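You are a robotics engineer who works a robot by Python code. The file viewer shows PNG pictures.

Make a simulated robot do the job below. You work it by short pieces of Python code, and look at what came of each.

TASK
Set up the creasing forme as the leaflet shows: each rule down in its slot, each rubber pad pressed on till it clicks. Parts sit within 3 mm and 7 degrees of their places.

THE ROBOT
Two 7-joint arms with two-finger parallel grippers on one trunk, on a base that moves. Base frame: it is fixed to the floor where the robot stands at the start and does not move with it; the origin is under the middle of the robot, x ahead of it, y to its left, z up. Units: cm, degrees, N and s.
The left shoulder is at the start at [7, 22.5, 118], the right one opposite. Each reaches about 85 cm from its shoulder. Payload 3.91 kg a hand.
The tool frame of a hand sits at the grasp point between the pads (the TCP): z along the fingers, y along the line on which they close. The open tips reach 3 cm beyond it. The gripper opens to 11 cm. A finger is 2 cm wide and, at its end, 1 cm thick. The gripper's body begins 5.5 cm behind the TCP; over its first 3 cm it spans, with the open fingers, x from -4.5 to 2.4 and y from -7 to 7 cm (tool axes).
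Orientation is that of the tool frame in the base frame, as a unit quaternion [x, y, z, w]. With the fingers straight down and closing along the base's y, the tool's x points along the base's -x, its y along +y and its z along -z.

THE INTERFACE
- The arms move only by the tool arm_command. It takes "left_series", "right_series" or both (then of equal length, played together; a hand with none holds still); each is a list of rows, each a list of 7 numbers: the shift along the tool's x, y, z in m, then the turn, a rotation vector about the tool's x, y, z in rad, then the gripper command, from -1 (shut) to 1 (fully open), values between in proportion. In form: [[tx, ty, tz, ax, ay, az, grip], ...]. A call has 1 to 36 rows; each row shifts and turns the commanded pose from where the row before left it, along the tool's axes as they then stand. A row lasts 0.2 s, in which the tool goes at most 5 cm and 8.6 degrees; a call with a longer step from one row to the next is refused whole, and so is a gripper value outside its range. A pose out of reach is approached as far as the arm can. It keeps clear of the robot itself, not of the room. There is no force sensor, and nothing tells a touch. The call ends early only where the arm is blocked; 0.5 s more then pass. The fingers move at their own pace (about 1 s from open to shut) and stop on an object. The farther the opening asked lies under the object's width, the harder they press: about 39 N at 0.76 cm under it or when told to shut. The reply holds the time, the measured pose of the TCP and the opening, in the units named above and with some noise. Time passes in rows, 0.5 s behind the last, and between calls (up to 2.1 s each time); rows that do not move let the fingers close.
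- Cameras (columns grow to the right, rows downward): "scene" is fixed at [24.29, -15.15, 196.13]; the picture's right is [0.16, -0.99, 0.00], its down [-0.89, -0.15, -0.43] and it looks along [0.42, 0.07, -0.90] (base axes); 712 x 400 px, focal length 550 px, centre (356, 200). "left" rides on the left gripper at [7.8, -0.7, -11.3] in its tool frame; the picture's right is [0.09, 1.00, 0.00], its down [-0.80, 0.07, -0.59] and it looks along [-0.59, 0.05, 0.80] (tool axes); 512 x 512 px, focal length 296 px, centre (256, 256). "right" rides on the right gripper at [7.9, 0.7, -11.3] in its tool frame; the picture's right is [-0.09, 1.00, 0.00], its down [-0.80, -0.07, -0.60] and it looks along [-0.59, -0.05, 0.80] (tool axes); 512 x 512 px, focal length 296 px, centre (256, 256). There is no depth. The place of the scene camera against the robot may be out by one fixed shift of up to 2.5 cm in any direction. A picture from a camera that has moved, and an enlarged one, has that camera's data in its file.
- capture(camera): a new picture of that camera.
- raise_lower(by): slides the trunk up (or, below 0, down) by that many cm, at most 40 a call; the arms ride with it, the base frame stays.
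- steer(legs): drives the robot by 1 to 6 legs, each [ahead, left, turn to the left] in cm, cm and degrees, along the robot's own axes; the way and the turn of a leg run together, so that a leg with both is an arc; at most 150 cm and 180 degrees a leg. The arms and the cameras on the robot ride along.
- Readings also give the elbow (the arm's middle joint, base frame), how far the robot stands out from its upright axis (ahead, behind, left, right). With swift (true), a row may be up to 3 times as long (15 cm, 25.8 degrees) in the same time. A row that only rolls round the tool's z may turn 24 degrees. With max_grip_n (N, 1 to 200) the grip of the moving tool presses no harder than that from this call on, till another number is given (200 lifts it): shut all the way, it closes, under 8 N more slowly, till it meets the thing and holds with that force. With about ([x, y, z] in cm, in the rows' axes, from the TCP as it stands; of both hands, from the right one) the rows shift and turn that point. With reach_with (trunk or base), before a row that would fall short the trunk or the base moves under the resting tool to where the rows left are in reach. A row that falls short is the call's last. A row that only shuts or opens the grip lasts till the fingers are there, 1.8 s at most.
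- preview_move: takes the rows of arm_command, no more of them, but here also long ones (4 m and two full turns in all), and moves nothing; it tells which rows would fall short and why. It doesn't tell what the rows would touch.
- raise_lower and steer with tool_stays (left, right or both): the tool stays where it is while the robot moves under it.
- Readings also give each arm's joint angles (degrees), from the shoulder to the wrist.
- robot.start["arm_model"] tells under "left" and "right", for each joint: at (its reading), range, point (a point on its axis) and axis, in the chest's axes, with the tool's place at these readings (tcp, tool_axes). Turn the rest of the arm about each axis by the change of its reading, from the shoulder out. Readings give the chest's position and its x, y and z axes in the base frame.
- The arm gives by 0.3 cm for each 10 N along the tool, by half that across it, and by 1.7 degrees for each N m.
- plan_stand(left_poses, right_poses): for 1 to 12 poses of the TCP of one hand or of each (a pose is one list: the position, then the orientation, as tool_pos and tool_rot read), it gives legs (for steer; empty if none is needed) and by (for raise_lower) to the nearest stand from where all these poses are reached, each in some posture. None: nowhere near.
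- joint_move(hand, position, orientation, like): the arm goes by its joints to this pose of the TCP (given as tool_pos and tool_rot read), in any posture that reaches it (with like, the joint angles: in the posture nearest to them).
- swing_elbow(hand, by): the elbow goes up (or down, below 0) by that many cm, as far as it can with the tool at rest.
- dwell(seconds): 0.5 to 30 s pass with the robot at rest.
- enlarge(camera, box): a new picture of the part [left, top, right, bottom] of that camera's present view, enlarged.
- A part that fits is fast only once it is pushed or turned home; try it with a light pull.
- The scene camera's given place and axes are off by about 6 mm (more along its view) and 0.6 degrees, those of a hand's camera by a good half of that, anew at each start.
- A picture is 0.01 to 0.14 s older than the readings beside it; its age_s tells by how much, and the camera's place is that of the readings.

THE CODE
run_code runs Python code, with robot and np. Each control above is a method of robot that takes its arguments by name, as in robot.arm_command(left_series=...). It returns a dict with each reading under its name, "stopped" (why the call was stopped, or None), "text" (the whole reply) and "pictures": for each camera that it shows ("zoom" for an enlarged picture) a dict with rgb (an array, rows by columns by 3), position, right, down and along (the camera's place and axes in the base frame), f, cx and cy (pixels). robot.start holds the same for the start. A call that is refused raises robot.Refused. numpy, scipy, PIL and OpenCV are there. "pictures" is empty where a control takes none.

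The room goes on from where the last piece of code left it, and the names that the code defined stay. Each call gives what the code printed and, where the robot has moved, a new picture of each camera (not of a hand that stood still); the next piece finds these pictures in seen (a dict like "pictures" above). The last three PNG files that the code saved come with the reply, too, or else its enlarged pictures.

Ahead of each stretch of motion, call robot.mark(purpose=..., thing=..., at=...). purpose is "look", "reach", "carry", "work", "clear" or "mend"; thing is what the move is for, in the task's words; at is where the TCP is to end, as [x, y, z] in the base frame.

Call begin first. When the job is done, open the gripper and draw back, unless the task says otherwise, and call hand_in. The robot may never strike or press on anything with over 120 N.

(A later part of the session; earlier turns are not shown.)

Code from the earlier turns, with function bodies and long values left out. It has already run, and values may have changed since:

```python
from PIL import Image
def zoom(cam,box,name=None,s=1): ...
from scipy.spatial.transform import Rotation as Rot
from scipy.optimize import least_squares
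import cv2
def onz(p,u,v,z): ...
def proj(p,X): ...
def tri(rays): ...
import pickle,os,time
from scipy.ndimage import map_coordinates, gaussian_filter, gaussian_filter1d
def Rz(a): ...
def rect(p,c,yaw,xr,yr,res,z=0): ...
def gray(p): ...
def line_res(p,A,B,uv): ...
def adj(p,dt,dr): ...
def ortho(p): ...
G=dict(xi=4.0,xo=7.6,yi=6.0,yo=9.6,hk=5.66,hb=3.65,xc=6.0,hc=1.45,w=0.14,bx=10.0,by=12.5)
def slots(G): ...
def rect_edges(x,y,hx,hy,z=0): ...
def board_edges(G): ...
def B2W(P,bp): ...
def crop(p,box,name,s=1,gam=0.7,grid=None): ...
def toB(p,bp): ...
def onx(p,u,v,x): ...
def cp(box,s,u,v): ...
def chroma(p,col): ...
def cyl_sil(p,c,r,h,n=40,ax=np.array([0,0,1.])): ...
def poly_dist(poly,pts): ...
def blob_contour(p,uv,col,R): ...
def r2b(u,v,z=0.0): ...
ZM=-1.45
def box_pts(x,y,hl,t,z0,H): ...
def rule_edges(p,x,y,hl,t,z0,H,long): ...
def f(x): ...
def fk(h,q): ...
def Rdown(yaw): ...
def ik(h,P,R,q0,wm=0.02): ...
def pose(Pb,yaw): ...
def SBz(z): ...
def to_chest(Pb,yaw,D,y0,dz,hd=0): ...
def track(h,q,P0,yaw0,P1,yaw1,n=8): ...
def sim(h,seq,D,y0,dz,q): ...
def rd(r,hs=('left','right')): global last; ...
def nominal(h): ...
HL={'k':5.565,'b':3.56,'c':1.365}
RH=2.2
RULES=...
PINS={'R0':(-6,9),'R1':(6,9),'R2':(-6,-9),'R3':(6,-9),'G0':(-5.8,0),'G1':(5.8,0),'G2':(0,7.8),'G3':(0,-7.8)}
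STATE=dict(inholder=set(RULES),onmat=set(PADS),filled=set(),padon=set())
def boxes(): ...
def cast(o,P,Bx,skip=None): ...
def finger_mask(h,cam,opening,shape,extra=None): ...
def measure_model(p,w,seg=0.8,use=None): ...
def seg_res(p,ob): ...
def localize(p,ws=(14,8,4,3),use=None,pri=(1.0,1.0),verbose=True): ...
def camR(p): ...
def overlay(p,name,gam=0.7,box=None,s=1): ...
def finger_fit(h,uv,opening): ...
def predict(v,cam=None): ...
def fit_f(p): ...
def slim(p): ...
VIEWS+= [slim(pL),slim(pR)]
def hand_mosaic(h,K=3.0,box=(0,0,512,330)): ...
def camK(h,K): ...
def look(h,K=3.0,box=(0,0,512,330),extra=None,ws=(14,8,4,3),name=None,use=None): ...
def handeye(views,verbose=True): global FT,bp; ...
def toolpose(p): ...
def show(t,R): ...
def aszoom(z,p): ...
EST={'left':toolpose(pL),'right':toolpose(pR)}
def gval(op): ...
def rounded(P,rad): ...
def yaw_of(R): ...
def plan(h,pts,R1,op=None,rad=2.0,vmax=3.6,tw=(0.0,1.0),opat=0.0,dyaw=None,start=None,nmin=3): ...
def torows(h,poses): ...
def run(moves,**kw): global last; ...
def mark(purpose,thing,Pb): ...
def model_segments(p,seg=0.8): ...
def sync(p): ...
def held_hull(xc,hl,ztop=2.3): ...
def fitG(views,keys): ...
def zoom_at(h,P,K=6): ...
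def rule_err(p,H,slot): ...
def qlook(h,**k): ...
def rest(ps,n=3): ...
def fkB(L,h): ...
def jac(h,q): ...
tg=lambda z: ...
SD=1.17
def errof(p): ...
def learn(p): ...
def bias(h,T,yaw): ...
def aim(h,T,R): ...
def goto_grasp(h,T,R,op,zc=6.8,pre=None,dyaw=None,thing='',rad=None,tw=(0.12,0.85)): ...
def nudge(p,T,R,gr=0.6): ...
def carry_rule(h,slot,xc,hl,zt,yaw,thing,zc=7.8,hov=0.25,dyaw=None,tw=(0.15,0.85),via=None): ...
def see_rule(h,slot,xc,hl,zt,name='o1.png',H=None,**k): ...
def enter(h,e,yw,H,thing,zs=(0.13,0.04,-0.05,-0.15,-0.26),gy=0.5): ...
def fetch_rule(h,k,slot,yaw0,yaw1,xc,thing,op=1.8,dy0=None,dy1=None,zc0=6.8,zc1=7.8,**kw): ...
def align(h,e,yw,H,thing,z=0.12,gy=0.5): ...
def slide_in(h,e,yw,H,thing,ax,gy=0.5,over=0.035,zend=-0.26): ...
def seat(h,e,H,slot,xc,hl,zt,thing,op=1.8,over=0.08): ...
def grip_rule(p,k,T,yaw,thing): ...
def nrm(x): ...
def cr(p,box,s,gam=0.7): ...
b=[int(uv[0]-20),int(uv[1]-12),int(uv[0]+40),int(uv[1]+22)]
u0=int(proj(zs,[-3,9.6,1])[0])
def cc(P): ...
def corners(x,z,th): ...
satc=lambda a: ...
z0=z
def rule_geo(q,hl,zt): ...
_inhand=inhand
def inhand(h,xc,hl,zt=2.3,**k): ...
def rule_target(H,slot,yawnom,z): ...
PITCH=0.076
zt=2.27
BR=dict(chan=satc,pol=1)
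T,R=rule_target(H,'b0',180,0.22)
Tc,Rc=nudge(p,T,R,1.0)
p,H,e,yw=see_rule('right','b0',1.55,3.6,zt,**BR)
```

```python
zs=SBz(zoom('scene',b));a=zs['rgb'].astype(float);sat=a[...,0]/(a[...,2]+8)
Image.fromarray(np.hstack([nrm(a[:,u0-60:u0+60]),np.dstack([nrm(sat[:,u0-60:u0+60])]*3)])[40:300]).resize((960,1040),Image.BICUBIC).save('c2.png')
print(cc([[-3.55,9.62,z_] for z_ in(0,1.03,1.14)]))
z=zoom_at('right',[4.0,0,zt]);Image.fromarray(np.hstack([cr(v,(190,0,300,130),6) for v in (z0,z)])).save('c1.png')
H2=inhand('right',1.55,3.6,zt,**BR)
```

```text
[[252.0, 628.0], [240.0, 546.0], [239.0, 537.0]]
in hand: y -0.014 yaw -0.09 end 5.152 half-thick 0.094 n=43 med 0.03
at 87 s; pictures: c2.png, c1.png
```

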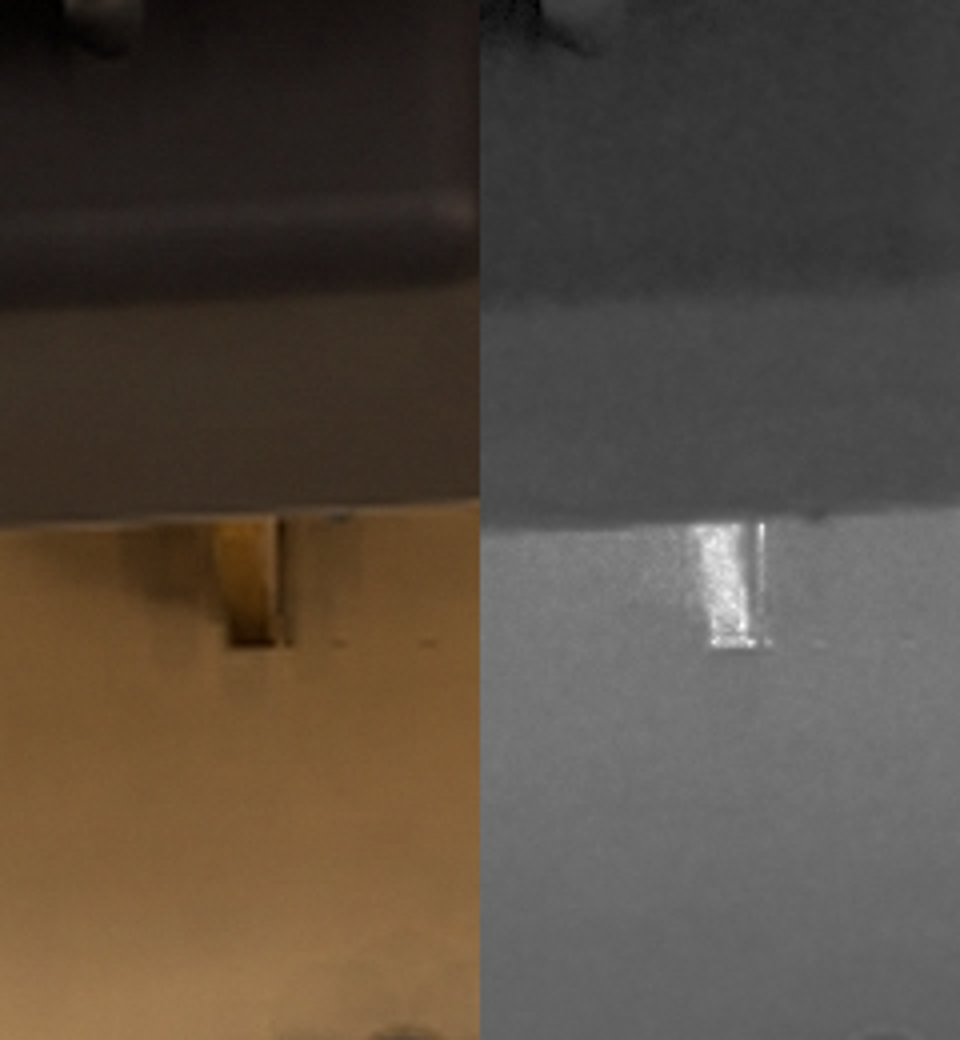

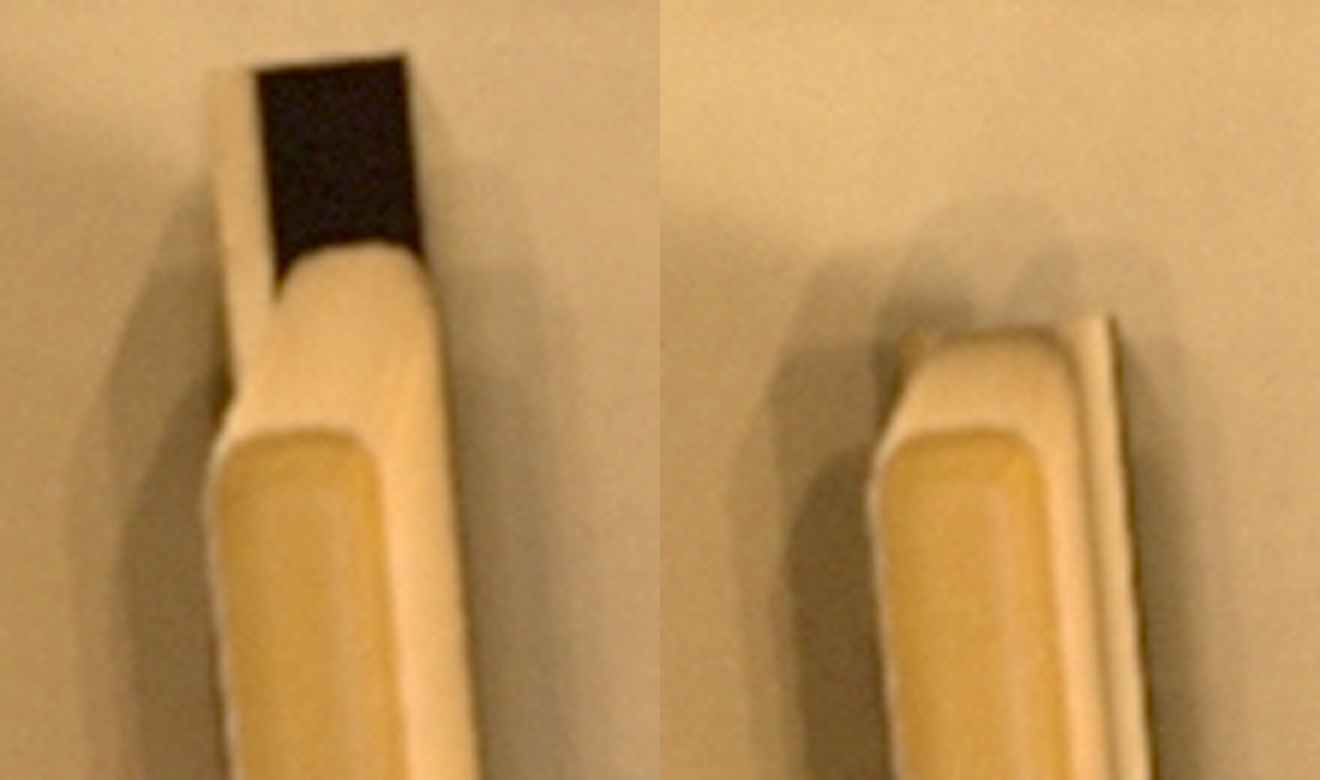

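```python
T,Rc=EST['right'];STATE['filled'].add('b0');mark('clear','brass rule',T);run({'right':[(T,Rc,1.8)]})
PITCH=0.0
src=[v for v in VIEWS if v['t']==39.2][0]
RES=0.0125
def hp(im):
    g=np.log(im.astype(np.float32)@np.array([.5,.5,0],np.float32)+8);return cv2.GaussianBlur(g,(0,0),1.2)-cv2.GaussianBlur(g,(0,0),14)
def rtext(p): return hp(rect(p,np.zeros(3),0,(-1.4,1.4),(-4.2,4.2),RES))
TPL=rtext(src);Image.fromarray(nrm(TPL)).save('c1.png')
PATCH=[(0.4,y,0.42,0.62) for y in(-1.8,-0.6,0.6,1.8)]+[(-0.4,y,0.42,0.57) for y in(-2.8,-1.7,-0.57,0.57,1.7,2.8)]
def free_of(p,Q,Bx,skip):
    uv=proj(p,Q)
    if ((Q-p['position'])@p['along']).min()<3 or uv.min()<4 or uv[:,0].max()>p['rgb'].shape[1]-4 or uv[:,1].max()>p['rgb'].shape[0]-4: return False
    if p['mask'][uv[:,1].astype(int),uv[:,0].astype(int)].any(): return False
    return not (cast(p['position'],Q,Bx,skip)[0]<0.999).any()
def ptobs(nm,P,uv,wt): 
    P=np.array(P,float);return [(nm,P-e*0.1,P+e*0.1,uv,wt) for e in(np.array([1.,0,0]),np.array([0,1.,0]))]
def extra_obs(p,w):
    out=[];Bx=boxes();im=None;o=p['position']
    for x,y,hx,hy in PATCH:
        Q=np.array([[x+a*hx,y+b*hy,0] for a in(-1,0,1) for b in(-1,0,1)])
        if not free_of(p,Q,Bx,0): continue
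        if im is None: im=rtext(p)
        i,j=int(round((1.4-x)/RES)),int(round((4.2-y)/RES));hi,hj=int(hx/RES),int(hy/RES);m=int(min(30,w*1.8+3))
        c=cv2.matchTemplate(im[i-hi-m:i+hi+m+1,j-hj-m:j+hj+m+1],TPL[i-hi:i+hi+1,j-hj:j+hj+1],cv2.TM_CCOEFF_NORMED);a,b=np.unravel_index(c.argmax(),c.shape)
        if c[a,b]<0.75 or a in(0,2*m) or b in(0,2*m): continue
        da=a-m+0.5*(c[a-1,b]-c[a+1,b])/(c[a-1,b]-2*c[a,b]+c[a+1,b]);db=b-m+0.5*(c[a,b-1]-c[a,b+1])/(c[a,b-1]-2*c[a,b]+c[a,b+1])
        out+=ptobs('text',[x,y,0],proj(p,[x-da*RES,y-db*RES,0]),1.0)
    if w<=8:
        pins=[i for i,b in enumerate(Bx) if b[0]=='pin']
        for (k,v),bi in zip(PINS.items(),pins):
            if k in STATE['padon']: continue
            C=np.r_[v,0.7]
            if not free_of(p,C+np.array([[a,b,0] for a in(-.3,.3) for b in(-.3,.3)]),Bx,[0,bi]): continue
            a=rect(p,C,0,(-.5,.5),(-.5,.5),0.01).astype(np.float32);g=gaussian_filter(a[...,2]/(a[...,0]+5),1.5)
            th=np.linspace(0,2*np.pi,32,endpoint=False);rs=np.arange(8,34,.5);c0=np.array([50.,50.])
            for it in range(2):
                pts=[]
                for t_ in th:
                    u=np.array([np.cos(t_),np.sin(t_)]);pr=map_coordinates(g,(c0+rs[:,None]*u).T,order=1);dd=gaussian_filter1d(pr,2,order=1);pts.append(c0+rs[dd.argmin()]*u)
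                pts=np.array(pts);s=least_squares(lambda q:np.linalg.norm(pts-q[:2],axis=1)-q[2],np.r_[c0,20],loss='cauchy',f_scale=.7);c0=s.x[:2]
            if 15<s.x[2]<24 and np.median(np.abs(s.fun))<1.2: out+=ptobs('pin'+k,C,proj(p,C+np.r_[(50-c0)*0.01,0]),1.0)
    return out
_mm=measure_model
def measure_model(p,w,seg=0.8,use=None): return _mm(p,w,seg,use)+extra_obs(p,w)
for v in [v for v in VIEWS if v['t'] in(22.5,52.0,66.1,82.6,85.8)]+[src]:
    ob=extra_obs(v,4);r=seg_res(v,ob);print(v['t'],[(o_[0],round(float(a),1),round(float(b),1)) for o_,a,b in zip(ob[::2],r[::2],r[1::2])])
z=zoom_at('right',[4.0,0,zt]);Image.fromarray(cr(z,(150,0,350,200),4)).save('c2.png')
```

```text
rows 1 t 87.7 stopped None chest z 124.05
  right read-cmd [-0.06 -0.13  0.02] open 1.78 [103.2, -8.5, -119.0, 85.9, -60.4, 10.5, 5.6]
22.5 [('text', -0.1, 0.5), ('text', -0.1, 0.5), ('text', -0.1, 0.5), ('text', -0.1, 0.6), ('text', -0.2, 0.4), ('text', -0.1, 0.5), ('text', -0.1, 0.5), ('text', -0.1, 0.6), ('text', -0.1, 0.6), ('text', -0.0, 0.7), ('pinG0', 1.2, -0.1), ('pinG3', -0.8, -1.1)]
52.0 [('text', -0.7, -1.3), ('text', -0.6, -1.3), ('text', -0.6, -1.4), ('text', -0.5, -1.4), ('text', -0.9, -1.2), ('text', -0.8, -1.3), ('text', -0.7, -1.2), ('text', -0.6, -1.3), ('text', -0.6, -1.3), ('text', -0.5, -1.4), ('pinG0', -1.2, 0.8), ('pinG1', 0.4, 0.5)]
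66.1 [('text', -0.6, -1.5), ('text', -0.5, -1.6), ('text', -0.4, -1.7), ('text', -0.4, -1.9), ('text', -0.8, -1.4), ('text', -0.8, -1.5), ('text', -0.6, -1.5), ('text', -0.5, -1.6), ('text', -0.5, -1.7), ('text', -0.3, -1.9), ('pinG1', -0.1, -0.8)]
82.6 [('text', -0.8, -1.1), ('text', -0.6, -1.1), ('text', -0.5, -1.1), ('text', -0.3, -1.2), ('text', -0.9, -1.0), ('text', -0.8, -1.0), ('text', -0.7, -1.0), ('text', -0.6, -0.9), ('text', -0.3, -1.0), ('text', -0.2, -1.0), ('pinR1', 0.1, -0.7), ('pinG0', -1.2, 0.8), ('pinG1', -0.9, -0.2), ('pinG2', 0.7, -0.9)]
85.8 [('text', -0.7, -1.3), ('text', -0.6, -1.2), ('text', -0.4, -1.3), ('text', -0.2, -1.3), ('text', -0.9, -1.2), ('text', -0.8, -1.2), ('text', -0.7, -1.1), ('text', -0.5, -1.0), ('text', -0.3, -1.1), ('text', -0.1, -1.1), ('pinR1', 0.0, -0.9), ('pinG0', -1.8, 0.7), ('pinG1', -0.8, -0.4), ('pinG2', 0.7, -1.2)]
39.2 [('text', -0.0, -0.0), ('text', -0.0, -0.0), ('text', -0.0, -0.0), ('text', -0.0, -0.0), ('text', 0.0, 0.0), ('text', 0.0, 0.0), ('text', -0.0, 0.0), ('text', -0.0, 0.0), ('text', -0.0, 0.0), ('pinG0', 0.9, -1.8), ('pinG1', -0.2, -0.8)]
at 88 s; pictures: scene, right, c1.png, c2.png
```

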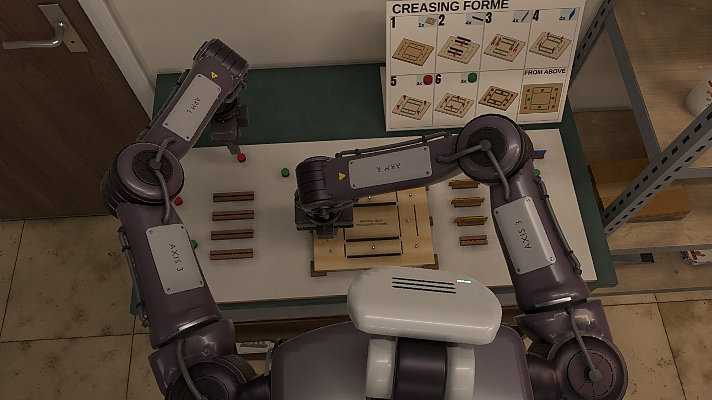

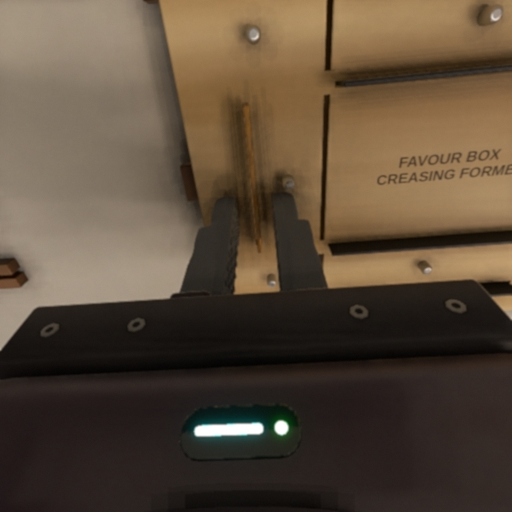

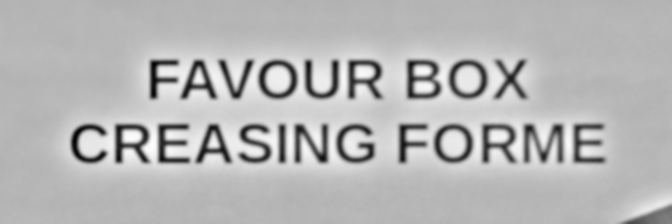

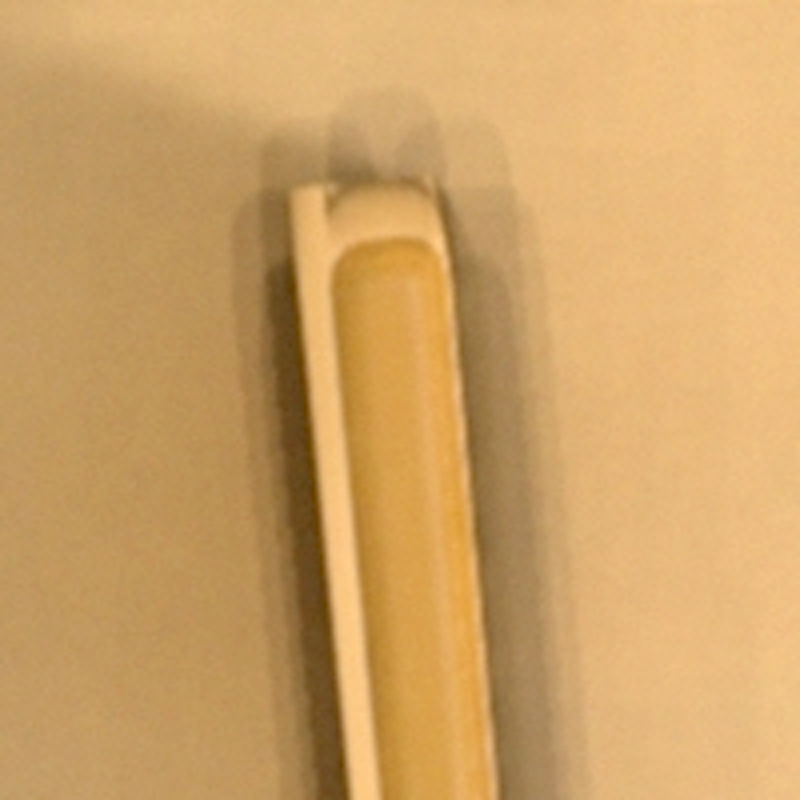

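```python
import inspect
ZT,ZP=0.04,0.7
def rtext(p): return hp(rect(p,np.zeros(3),0,(-1.4,1.4),(-4.2,4.2),RES,z=ZT))
def extra_obs(p,w):
    out=[];Bx=boxes();im=None;o=p['position']
    for x,y,hx,hy in PATCH:
        Q=np.array([[x+a*hx,y+b*hy,ZT] for a in(-1,0,1) for b in(-1,0,1)])
        if not free_of(p,Q,Bx,0): continue
        if im is None: im=rtext(p)
        i,j=int(round((1.4-x)/RES)),int(round((4.2-y)/RES));hi,hj=int(hx/RES),int(hy/RES);m=int(min(30,w*1.8+3))
        c=cv2.matchTemplate(im[i-hi-m:i+hi+m+1,j-hj-m:j+hj+m+1],TPL[i-hi:i+hi+1,j-hj:j+hj+1],cv2.TM_CCOEFF_NORMED);a,b=np.unravel_index(c.argmax(),c.shape)
        if c[a,b]<0.75 or a in(0,2*m) or b in(0,2*m): continue
        da=a-m+0.5*(c[a-1,b]-c[a+1,b])/(c[a-1,b]-2*c[a,b]+c[a+1,b]);db=b-m+0.5*(c[a,b-1]-c[a,b+1])/(c[a,b-1]-2*c[a,b]+c[a,b+1])
        out+=ptobs('text',[x,y,ZT],proj(p,[x-da*RES,y-db*RES,ZT]),0.8)
    if w<=8:
        pins=[i for i,b in enumerate(Bx) if b[0]=='pin']
        for (k,v),bi in zip(PINS.items(),pins):
            if k in STATE['padon']: continue
            C=np.r_[v,ZP]
            if not free_of(p,C+np.array([[a,b,0] for a in(-.3,.3) for b in(-.3,.3)]),Bx,[0,bi]): continue
            a=rect(p,C,0,(-.5,.5),(-.5,.5),0.01).astype(np.float32);g=gaussian_filter(a[...,2]/(a[...,0]+5),1.5)
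            th=np.linspace(0,2*np.pi,32,endpoint=False);rs=np.arange(8,34,.5);c0=np.array([50.,50.])
            for it in range(2):
                pts=[]
                for t_ in th:
                    u=np.array([np.cos(t_),np.sin(t_)]);pr=map_coordinates(g,(c0+rs[:,None]*u).T,order=1);dd=gaussian_filter1d(pr,2,order=1);pts.append(c0+rs[dd.argmin()]*u)
                pts=np.array(pts);s=least_squares(lambda q:np.linalg.norm(pts-q[:2],axis=1)-q[2],np.r_[c0,20],loss='cauchy',f_scale=.7);c0=s.x[:2]
            if 15<s.x[2]<24 and np.median(np.abs(s.fun))<1.2: out+=ptobs('pin'+k,C,proj(p,C+np.r_[(50-c0)*0.01,0]),0.8)
    return out
vs=[v for v in VIEWS if v['t'] in(22.5,52.0,66.1,82.6,85.8)]+[src]
for ZT,ZP in[(0.03,0.66),(0.04,0.64),(0.05,0.62),(0.06,0.6)]:
    TPL=rtext(src);rt,rp=[],[]
    for v in vs:
        ob=extra_obs(v,4);r=seg_res(v,ob);rt+=[a for o_,a in zip(ob,r) if o_[0]=='text'];rp+=[a for o_,a in zip(ob,r) if o_[0]!='text']
    print(ZT,np.sqrt(np.mean(np.square(rt))).round(2),ZP,np.sqrt(np.mean(np.square(rp))).round(2),len(rp))
```

```text
0.03 0.47 0.66 0.99 30
0.04 0.5 0.64 1.29 30
0.05 0.63 0.62 1.66 30
0.06 0.8 0.6 2.06 30
at 88 s; pictures: none, as the robot has not moved
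```

```python
ZT,ZP=0.033,0.69;TPL=rtext(src)
GZ=ZM+RH-0.84+3.0
def fetch_rule(h,k,slot,yaw0,yaw1,xc,thing,op=1.8,dy0=None,dy1=None,zc0=6.8,zc1=7.8,hov=0.3,**kw):
    R=Rdown(yaw0);T=np.array([RULES[k][0],RULES[k][1],GZ])-R[:,0]*xc
    ps=goto_grasp(h,T,R,op,dyaw=dy0,zc=zc0)
    mark('reach',thing,T);r=run({h:rest(ps,1)});assert not r['stopped']
    p=look(h);print(show(*toolpose(p)),'want',T);learn(p)
    assert np.linalg.norm(toolpose(p)[0]-T)<0.45
    zt,q=grip_rule(p,k,T,yaw0,thing);hl=HL[k[0]]
    H0=inhand(h,xc,hl,zt,**kw);za=zoom_at(h,[xc+hl,0,zt+1])
    carry_rule(h,slot,xc,hl,zt,yaw1,thing,dyaw=dy1,zc=zc1,hov=hov)
    p,H,e,yw=see_rule(h,slot,xc,hl,zt,**kw);learn(p);overlay(p,'o1.png',s=0.7)
    zb=zoom_at(h,[xc+hl,0,zt+1]);Image.fromarray(np.hstack([cr(v,(176,106,336,406),2) for v in(za,zb)])).save('c1.png')
    print('end moved by %.3f'%(H['q'][2]-H0['q'][2]))
    return p,H,e,yw,zt
p,H,e,yw,zt=fetch_rule('right','b1','b1',90,180,1.5,'brass rule',**BR)
```

```text
rows 26 t 93.7 stopped None chest z 124.09
  right read-cmd [-0.01  0.   -0.09] open 1.78 [103.0, 44.8, -121.4, 109.0, -66.0, 1.1, 62.4]
loc n=41 med|r|=0.17 moved [0.005 0.034 0.024] [-0.07 -0.02 -0.03] sd [0.033 0.067 0.025]
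[ -0.469 -19.993   2.854] yaw 90.15 tilt(z-axis xy) [ 0.25 -0.18] want [ -0.485 -20.012   2.91 ]
lag [-0.001  0.023 -0.076 -0.014 -0.021  0.164]
rows 1 t 94.5 stopped None chest z 124.09
  right read-cmd [-0.01  0.   -0.11] open 0.07 [102.9, 44.8, -121.4, 108.9, -66.0, 1.2, 62.3]
loc n=46 med|r|=0.41 moved [ 0.052 -0.072 -0.009] [0.3  0.17 0.06] sd [0.04 0.08 0.03]
gripped at [ -0.471 -20.027   2.847] yaw 90.24 tilt(z-axis xy) [0.06 0.2 ]
in hand: y -0.024 yaw -0.01 end 5.094 half-thick 0.092 n=43 med 0.08
rows 30 t 101.3 stopped None chest z 124.19
  right read-cmd [ 0.02 -0.08 -0.17] open 0.06 [104.5, -1.6, -118.0, 89.6, -61.9, 14.2, 1.7]
loc n=72 med|r|=0.23 moved [ 0.054 -0.093  0.032] [ 0.3   0.24 -0.1 ] sd [0.017 0.017 0.01 ]
in hand: y -0.021 yaw -0.07 end 5.095 half-thick 0.095 n=43 med 0.03
rule bottom vs slot: across -0.004 along 0.078 z 0.349 yaw 0.05  ends across -0.001 -0.007 pitch 0.06
lag [ 0.026 -0.101 -0.108  0.079 -0.014  0.025]
end moved by 0.001
at 101 s; pictures: scene, right, o1.png, c1.png
```

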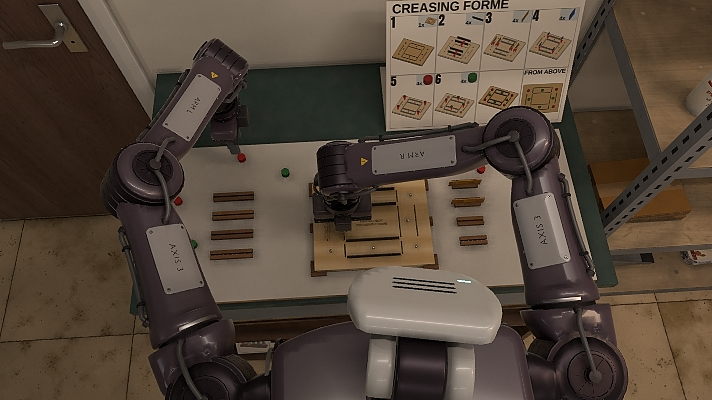

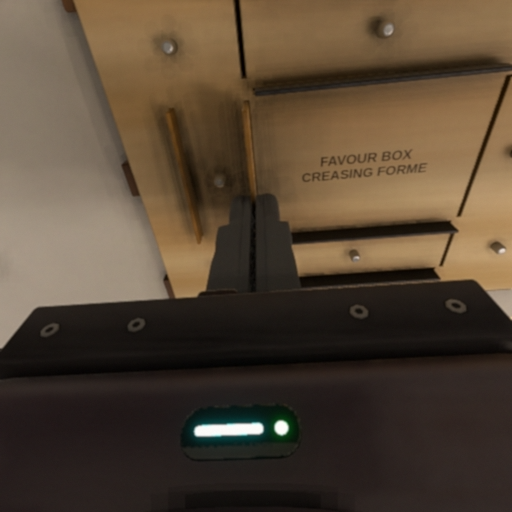

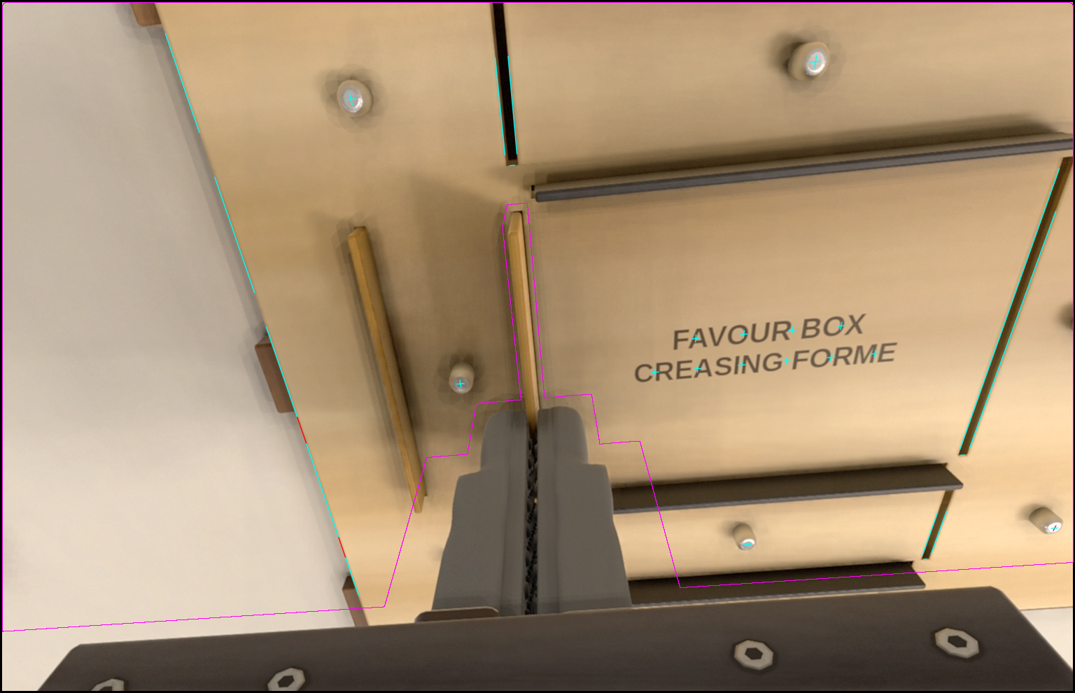

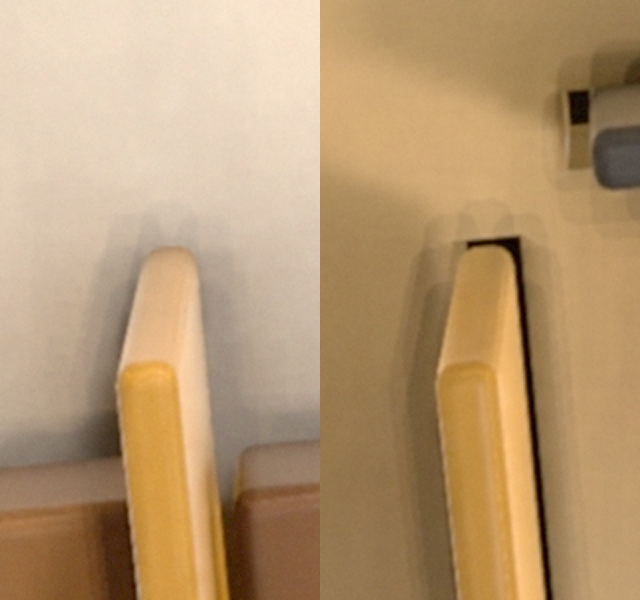

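```python
def slide_in(h,e,yw,H,thing,ax,gy=0.5,over=0.035,zend=-0.28):
    tc,Rc=EST[h];cc=tc+Rc@H['c'];R1=Rz(-yw*gy if abs(yw)>0.15 else 0)@Rc
    al=ax*(e@ax);ac=np.r_[e[:2],0]-al;n=np.linalg.norm(ac);u=-ac/max(n,1e-6)
    zs=[max(e[2]*0.45,0.05),0.0,-0.07,-0.12,-0.16,-0.21,zend]
    ss=np.r_[max(0.02,n-0.12),np.linspace(max(0.03,n-0.1),n+over,6)] if n>0.04 else n+np.array([0,0,0,0.045,0,-0.045,0])
    ps=[(np.r_[cc[:2],cc[2]-e[2]+z]-al+u*s-R1@H['c'],R1,0.) for z,s in zip(zs,ss)]
    mark('work',thing,ps[-1][0]);run({h:rest(ps,1)})
AX=np.array([1.,0,0])
slide_in('right',e,yw,H,'brass rule',AX)
p,H,e,yw=see_rule('right','b1',1.5,3.6,zt,**BR);print(errof(p).round(3));overlay(p,'o1.png',box=(500,160,1100,760),s=1)
```

```text
rows 8 t 103.0 stopped None chest z 124.19
  right read-cmd [-0.15 -0.16 -0.07] open 0.06 [103.8, -1.9, -118.4, 89.4, -61.5, 13.5, 1.8]
loc n=67 med|r|=0.22 moved [ 0.133  0.004 -0.102] [ 0.29  0.18 -0.08] sd [0.018 0.014 0.01 ]
in hand: y -0.020 yaw -0.08 end 5.095 half-thick 0.095 n=43 med 0.04
rule bottom vs slot: across 0.011 along -0.069 z -0.312 yaw 0.08  ends across 0.016 0.006 pitch 0.13
[-0.047 -0.089 -0.142  0.073 -0.077  0.046]
at 103 s; pictures: scene, right, o1.png
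```

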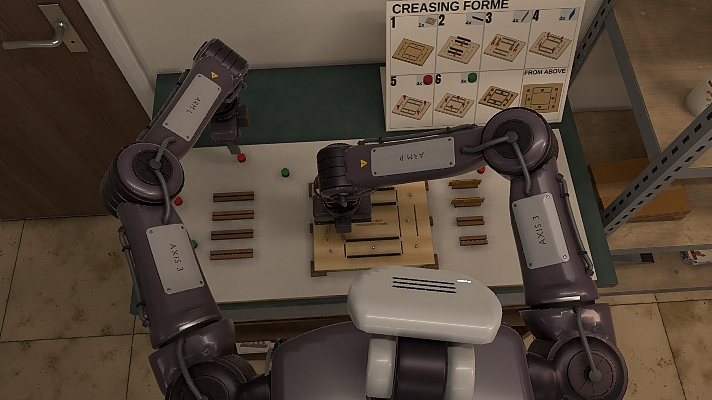

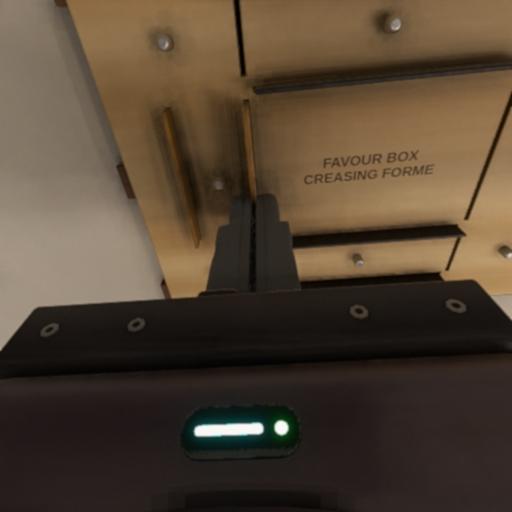

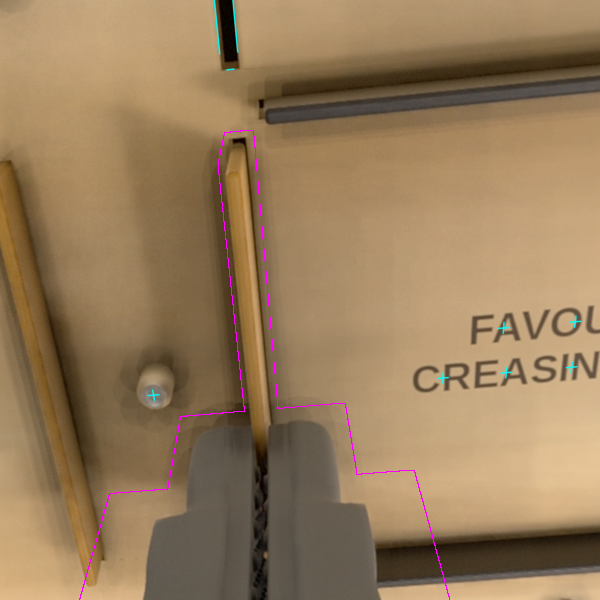

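```python
def seat(h,e,H,slot,xc,hl,zt,thing,op=1.8,over=0.06):
    assert e[2]<-0.14
    tc,Rc=EST[h];T=tc+[-0.4*e[0],-0.4*e[1],-SD-over-e[2]]
    mark('work',thing,T);run({h:plan(h,[T],Rc,nmin=4)})
    p,_,e,yw=see_rule(h,slot,xc,hl,zt,H=H,name='seat.png');os.remove('seat.png')
    assert e[2]<-SD+0.14,'not down'
    STATE['filled'].add(slot);mark('clear',thing,T);run({h:[(T,Rc,op)]})
seat('right',e,H,'b1',1.5,3.6,zt,'brass rule')
p,H,e,yw,zt=fetch_rule('right','b2','b2',90,180,1.5,'brass rule',**BR)
```

```text
rows 4 t 104.0 stopped None chest z 124.19
  right read-cmd [-0.15  0.05 -0.01] open 0.06 [102.7, -2.3, -119.0, 88.6, -61.0, 12.9, 1.5]
loc n=56 med|r|=0.24 moved [ 0.129 -0.19  -0.085] [ 0.27  0.15 -0.09] sd [0.023 0.014 0.013]
rule bottom vs slot: across 0.024 along -0.038 z -1.158 yaw 0.06  ends across 0.028 0.020 pitch 0.16
rows 1 t 104.8 stopped None chest z 124.19
  right read-cmd [-0.04  0.01 -0.2 ] open 1.8 [102.6, -2.4, -119.1, 88.5, -61.0, 13.0, 1.5]
rows 26 t 110.9 stopped None chest z 124.04
  right read-cmd [-0.03  0.08 -0.16] open 1.8 [100.7, 40.5, -119.2, 98.3, -66.6, 4.5, 57.3]
loc n=62 med|r|=0.34 moved [ 0.024 -0.015  0.066] [-0.14 -0.23  0.03] sd [0.02  0.041 0.013]
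[  4.054 -19.982   2.849] yaw 89.89 tilt(z-axis xy) [ 0.41 -0.  ] want [  4.015 -20.012   2.91 ]
lag [ 0.033  0.041 -0.112  0.066 -0.321 -0.023]
rows 1 t 111.6 stopped None chest z 124.04
  right read-cmd [-0.07  0.08 -0.13] open 0.1 [100.7, 40.5, -119.2, 98.3, -66.7, 4.6, 57.3]
loc n=65 med|r|=0.26 moved [ 0.011 -0.026  0.056] [-0.07 -0.23  0.06] sd [0.02  0.041 0.013]
gripped at [  3.995 -19.978   2.878] yaw 89.92 tilt(z-axis xy) [0.32 0.  ]
in hand: y -0.019 yaw -0.05 end 5.104 half-thick 0.093 n=43 med 0.09
rows 30 t 117.7 stopped None chest z 123.89
  right read-cmd [-0.08 -0.02 -0.09] open 0.09 [106.9, 19.8, -121.0, 105.8, -61.7, 8.5, -5.6]
loc n=86 med|r|=0.37 moved [ 0.036 -0.025 -0.035] [0.09 0.17 0.01] sd [0.022 0.011 0.014]
in hand: y -0.020 yaw 0.03 end 5.149 half-thick 0.094 n=43 med 0.05
rule bottom vs slot: across 0.066 along -0.032 z 0.314 yaw -0.16  ends across 0.055 0.076 pitch -0.15
lag [-0.078 -0.025 -0.098  0.315  0.159 -0.1  ]
end moved by 0.045
at 118 s; pictures: scene, right, o1.png, c1.png
```

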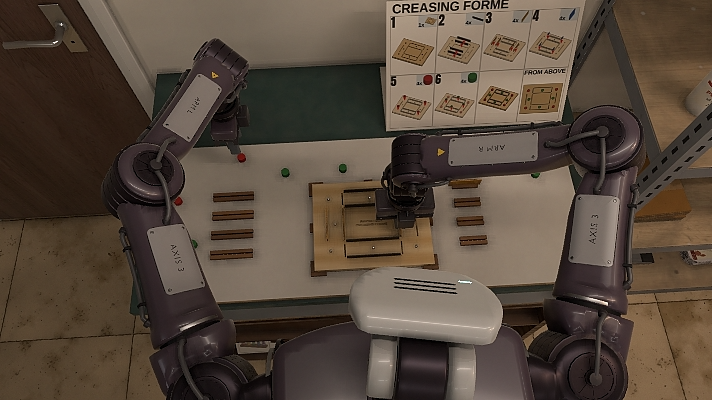

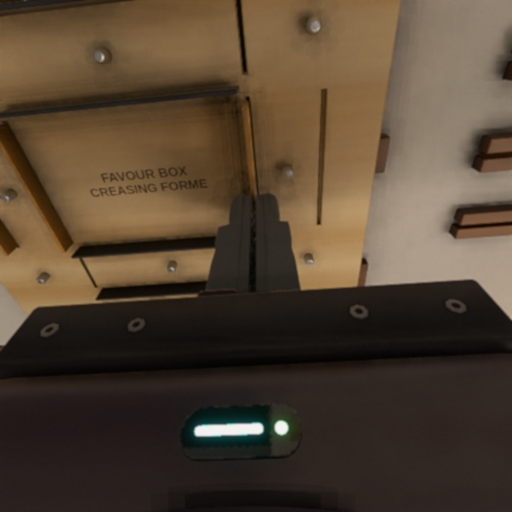

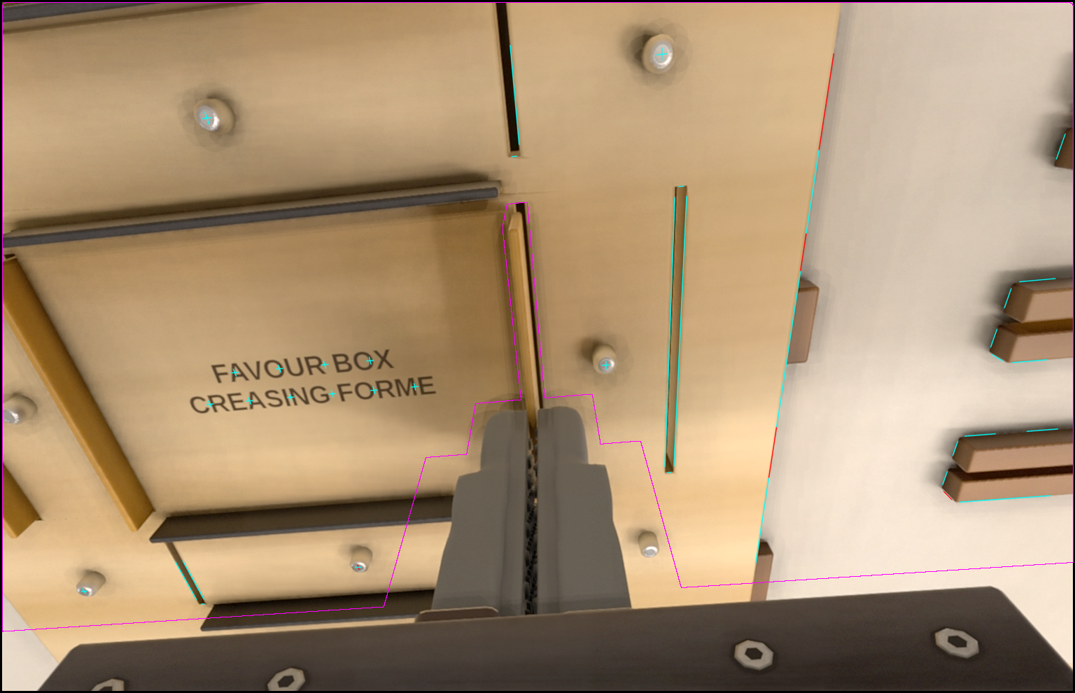

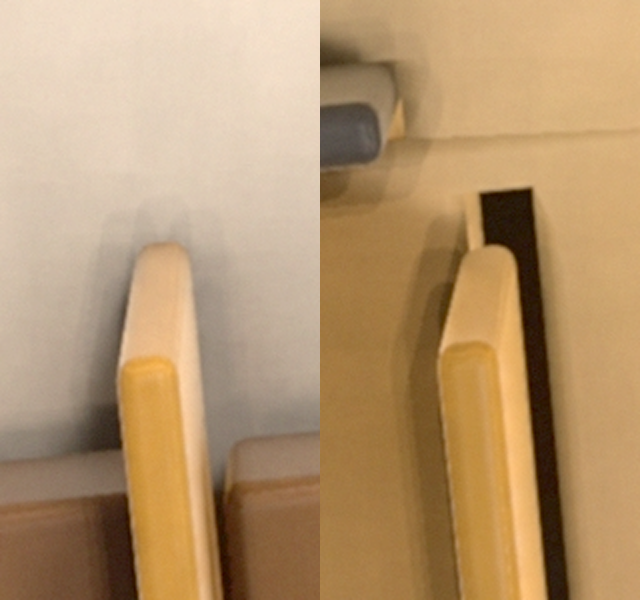

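```python
PITCH=0.028;zt+=0.01
H=inhand('right',1.5,3.6,zt,**BR);e,yw,ax=rule_err(p,H,'b2')
e2=e-[0,0,0.09]
slide_in('right',e2,yw,H,'brass rule',AX,zend=-0.36)
p,H,e,yw=see_rule('right','b2',1.5,3.6,zt,**BR);print(errof(p).round(3));overlay(p,'o1.png',box=(500,160,1100,760),s=1)
```

```text
in hand: y -0.020 yaw -0.05 end 5.124 half-thick 0.095 n=43 med 0.04
rule bottom vs slot: across 0.068 along -0.118 z 0.262 yaw -0.08  ends across 0.063 0.074 pitch -1.76
rows 8 t 119.4 stopped None chest z 123.89
  right read-cmd [ 0.05  0.   -0.28] open 0.09 [106.2, 19.7, -121.4, 105.1, -61.3, 8.0, -6.0]
loc n=82 med|r|=0.39 moved [-0.064 -0.05   0.115] [0.2  0.21 0.  ] sd [0.023 0.011 0.015]
in hand: y -0.019 yaw -0.06 end 5.125 half-thick 0.095 n=43 med 0.03
rule bottom vs slot: across -0.022 along 0.017 z -0.312 yaw -0.08  ends across -0.027 -0.017 pitch -1.81
[-0.058 -0.011 -0.138  0.313  0.217 -0.11 ]
at 119 s; pictures: scene, right, o1.png
```

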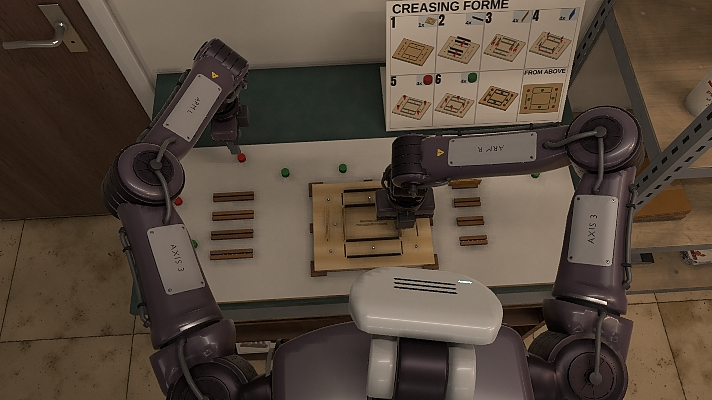

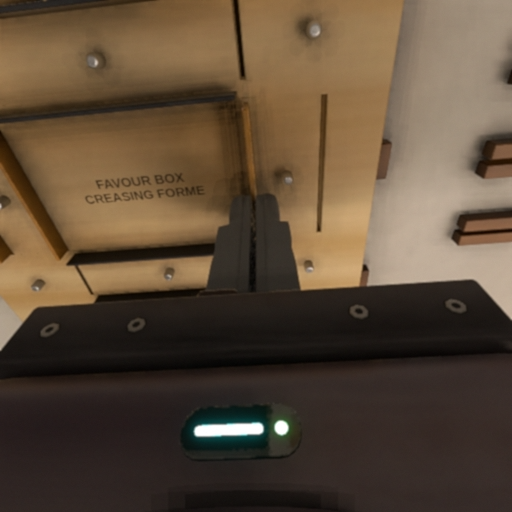

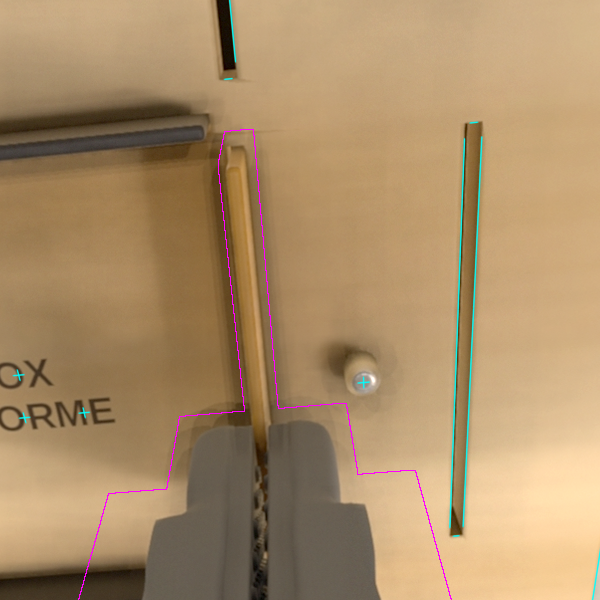

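```python
def seat(h,e,H,slot,xc,hl,zt,thing,op=1.8,over=0.06):
    global PITCH
    assert e[2]<-0.14
    tc,Rc=EST[h];cc=tc+Rc@H['c'];R1=Rc@Rot.from_rotvec([0,PITCH,0]).as_matrix()
    T=cc+[-0.4*e[0],-0.4*e[1],-SD-over-e[2]]-R1@H['c']
    mark('work',thing,T);run({h:plan(h,[T],R1,nmin=4)})
    p,_,e,yw=see_rule(h,slot,xc,hl,zt,H=H,name='seat.png');os.remove('seat.png')
    assert e[2]<-SD+0.14,'not down'
    STATE['filled'].add(slot);mark('clear',thing,T);run({h:[(T,R1,op)]});PITCH=0.0
seat('right',e,H,'b2',1.5,3.6,zt,'brass rule')
p,H,e,yw,zt=fetch_rule('right','b3','b3',90,180,1.5,'brass rule',hov=0.36,**BR)
```

```text
rows 4 t 120.5 stopped None chest z 124.01
  right read-cmd [-0.04 -0.02 -0.02] open 0.09 [105.8, 18.9, -123.0, 105.9, -59.5, 5.0, -4.9]
loc n=73 med|r|=0.31 moved [ 0.016 -0.009 -0.041] [0.17 0.1  0.06] sd [0.026 0.011 0.014]
rule bottom vs slot: across -0.021 along 0.046 z -1.132 yaw -0.03  ends across -0.023 -0.019 pitch 0.12
rows 1 t 121.2 stopped None chest z 124.1
  right read-cmd [ 0.07  0.05 -0.13] open 1.77 [105.8, 18.9, -123.0, 105.8, -59.5, 5.0, -4.9]
rows 26 t 126.5 stopped None chest z 124.19
  right read-cmd [ 0.05  0.01 -0.24] open 1.77 [98.8, 34.7, -118.4, 85.9, -67.2, 8.6, 51.7]
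loc n=64 med|r|=0.31 moved [-0.1    0.075  0.096] [-0.17 -0.27 -0.01] sd [0.018 0.039 0.014]
[  8.505 -19.988   2.836] yaw 89.92 tilt(z-axis xy) [ 0.08 -0.47] want [  8.515 -20.012   2.91 ]
lag [-0.001  0.048 -0.16  -0.402 -0.185 -0.04 ]
rows 1 t 127.6 stopped None chest z 124.19
  right read-cmd [ 0.03 -0.01 -0.19] open 0.08 [98.9, 34.7, -118.4, 86.0, -67.3, 8.6, 51.7]
loc n=65 med|r|=0.35 moved [-0.101  0.098  0.093] [-0.27 -0.29 -0.  ] sd [0.018 0.039 0.014]
gripped at [  8.493 -20.001   2.871] yaw 89.93 tilt(z-axis xy) [ 0.02 -0.48]
in hand: y -0.022 yaw -0.07 end 5.101 half-thick 0.093 n=43 med 0.09
rows 30 t 133.7 stopped None chest z 123.91
  right read-cmd [ 0.02  0.01 -0.04] open 0.07 [108.0, 25.4, -122.9, 108.5, -61.7, 7.5, -9.0]
loc n=83 med|r|=0.26 moved [ 0.004  0.093 -0.074] [0.1  0.22 0.05] sd [0.02  0.011 0.012]
in hand: y -0.023 yaw -0.05 end 5.103 half-thick 0.095 n=43 med 0.03
rule bottom vs slot: across 0.157 along 0.011 z 0.370 yaw -0.16  ends across 0.147 0.167 pitch -0.13
lag [-0.023  0.118 -0.088  0.048  0.212 -0.247]
end moved by 0.001
at 134 s; pictures: scene, right, o1.png, c1.png
```

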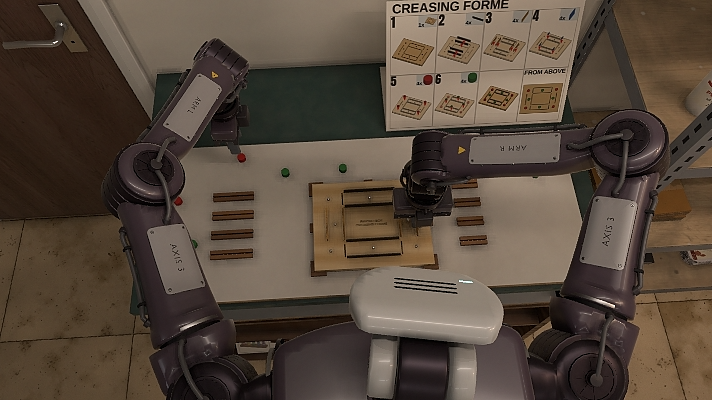

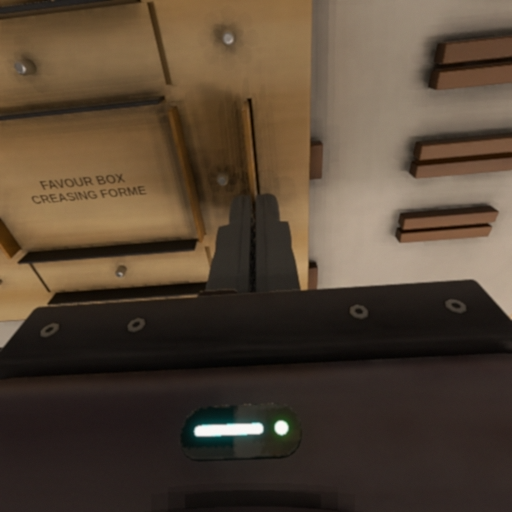

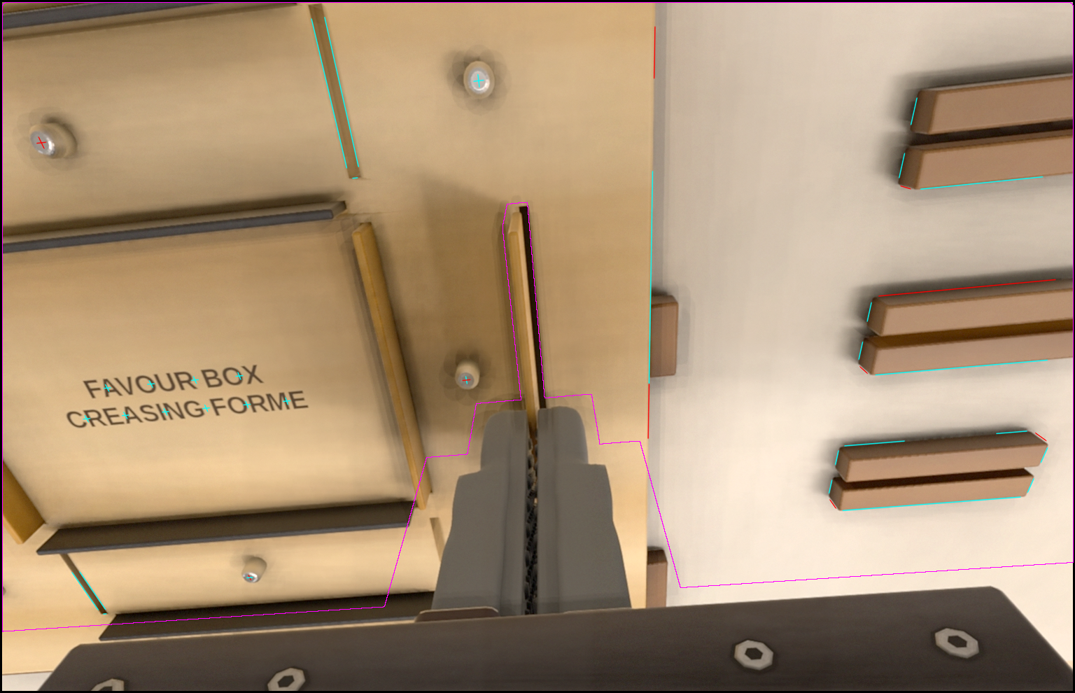

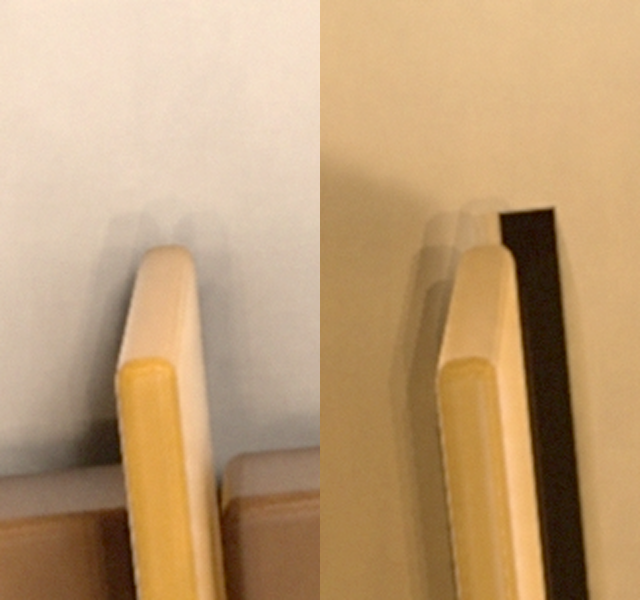

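```python
slide_in('right',e,yw,H,'brass rule',AX)
p,H,e,yw=see_rule('right','b3',1.5,3.6,zt,**BR);print(errof(p).round(3));overlay(p,'o1.png',box=(500,160,1100,760),s=1)
```

```text
rows 8 t 135.9 stopped None chest z 123.91
  right read-cmd [ 0.02  0.11 -0.1 ] open 0.08 [107.3, 25.6, -123.5, 108.1, -61.0, 6.8, -10.0]
loc n=75 med|r|=0.27 moved [ 0.054  0.028 -0.045] [-0.05  0.32  0.06] sd [0.021 0.01  0.013]
in hand: y -0.022 yaw -0.01 end 5.102 half-thick 0.095 n=43 med 0.03
rule bottom vs slot: across -0.023 along 0.034 z -0.301 yaw 0.27  ends across -0.006 -0.040 pitch -0.21
[ 0.017  0.116 -0.107  0.128  0.285  0.146]
at 136 s; pictures: scene, right, o1.png
```

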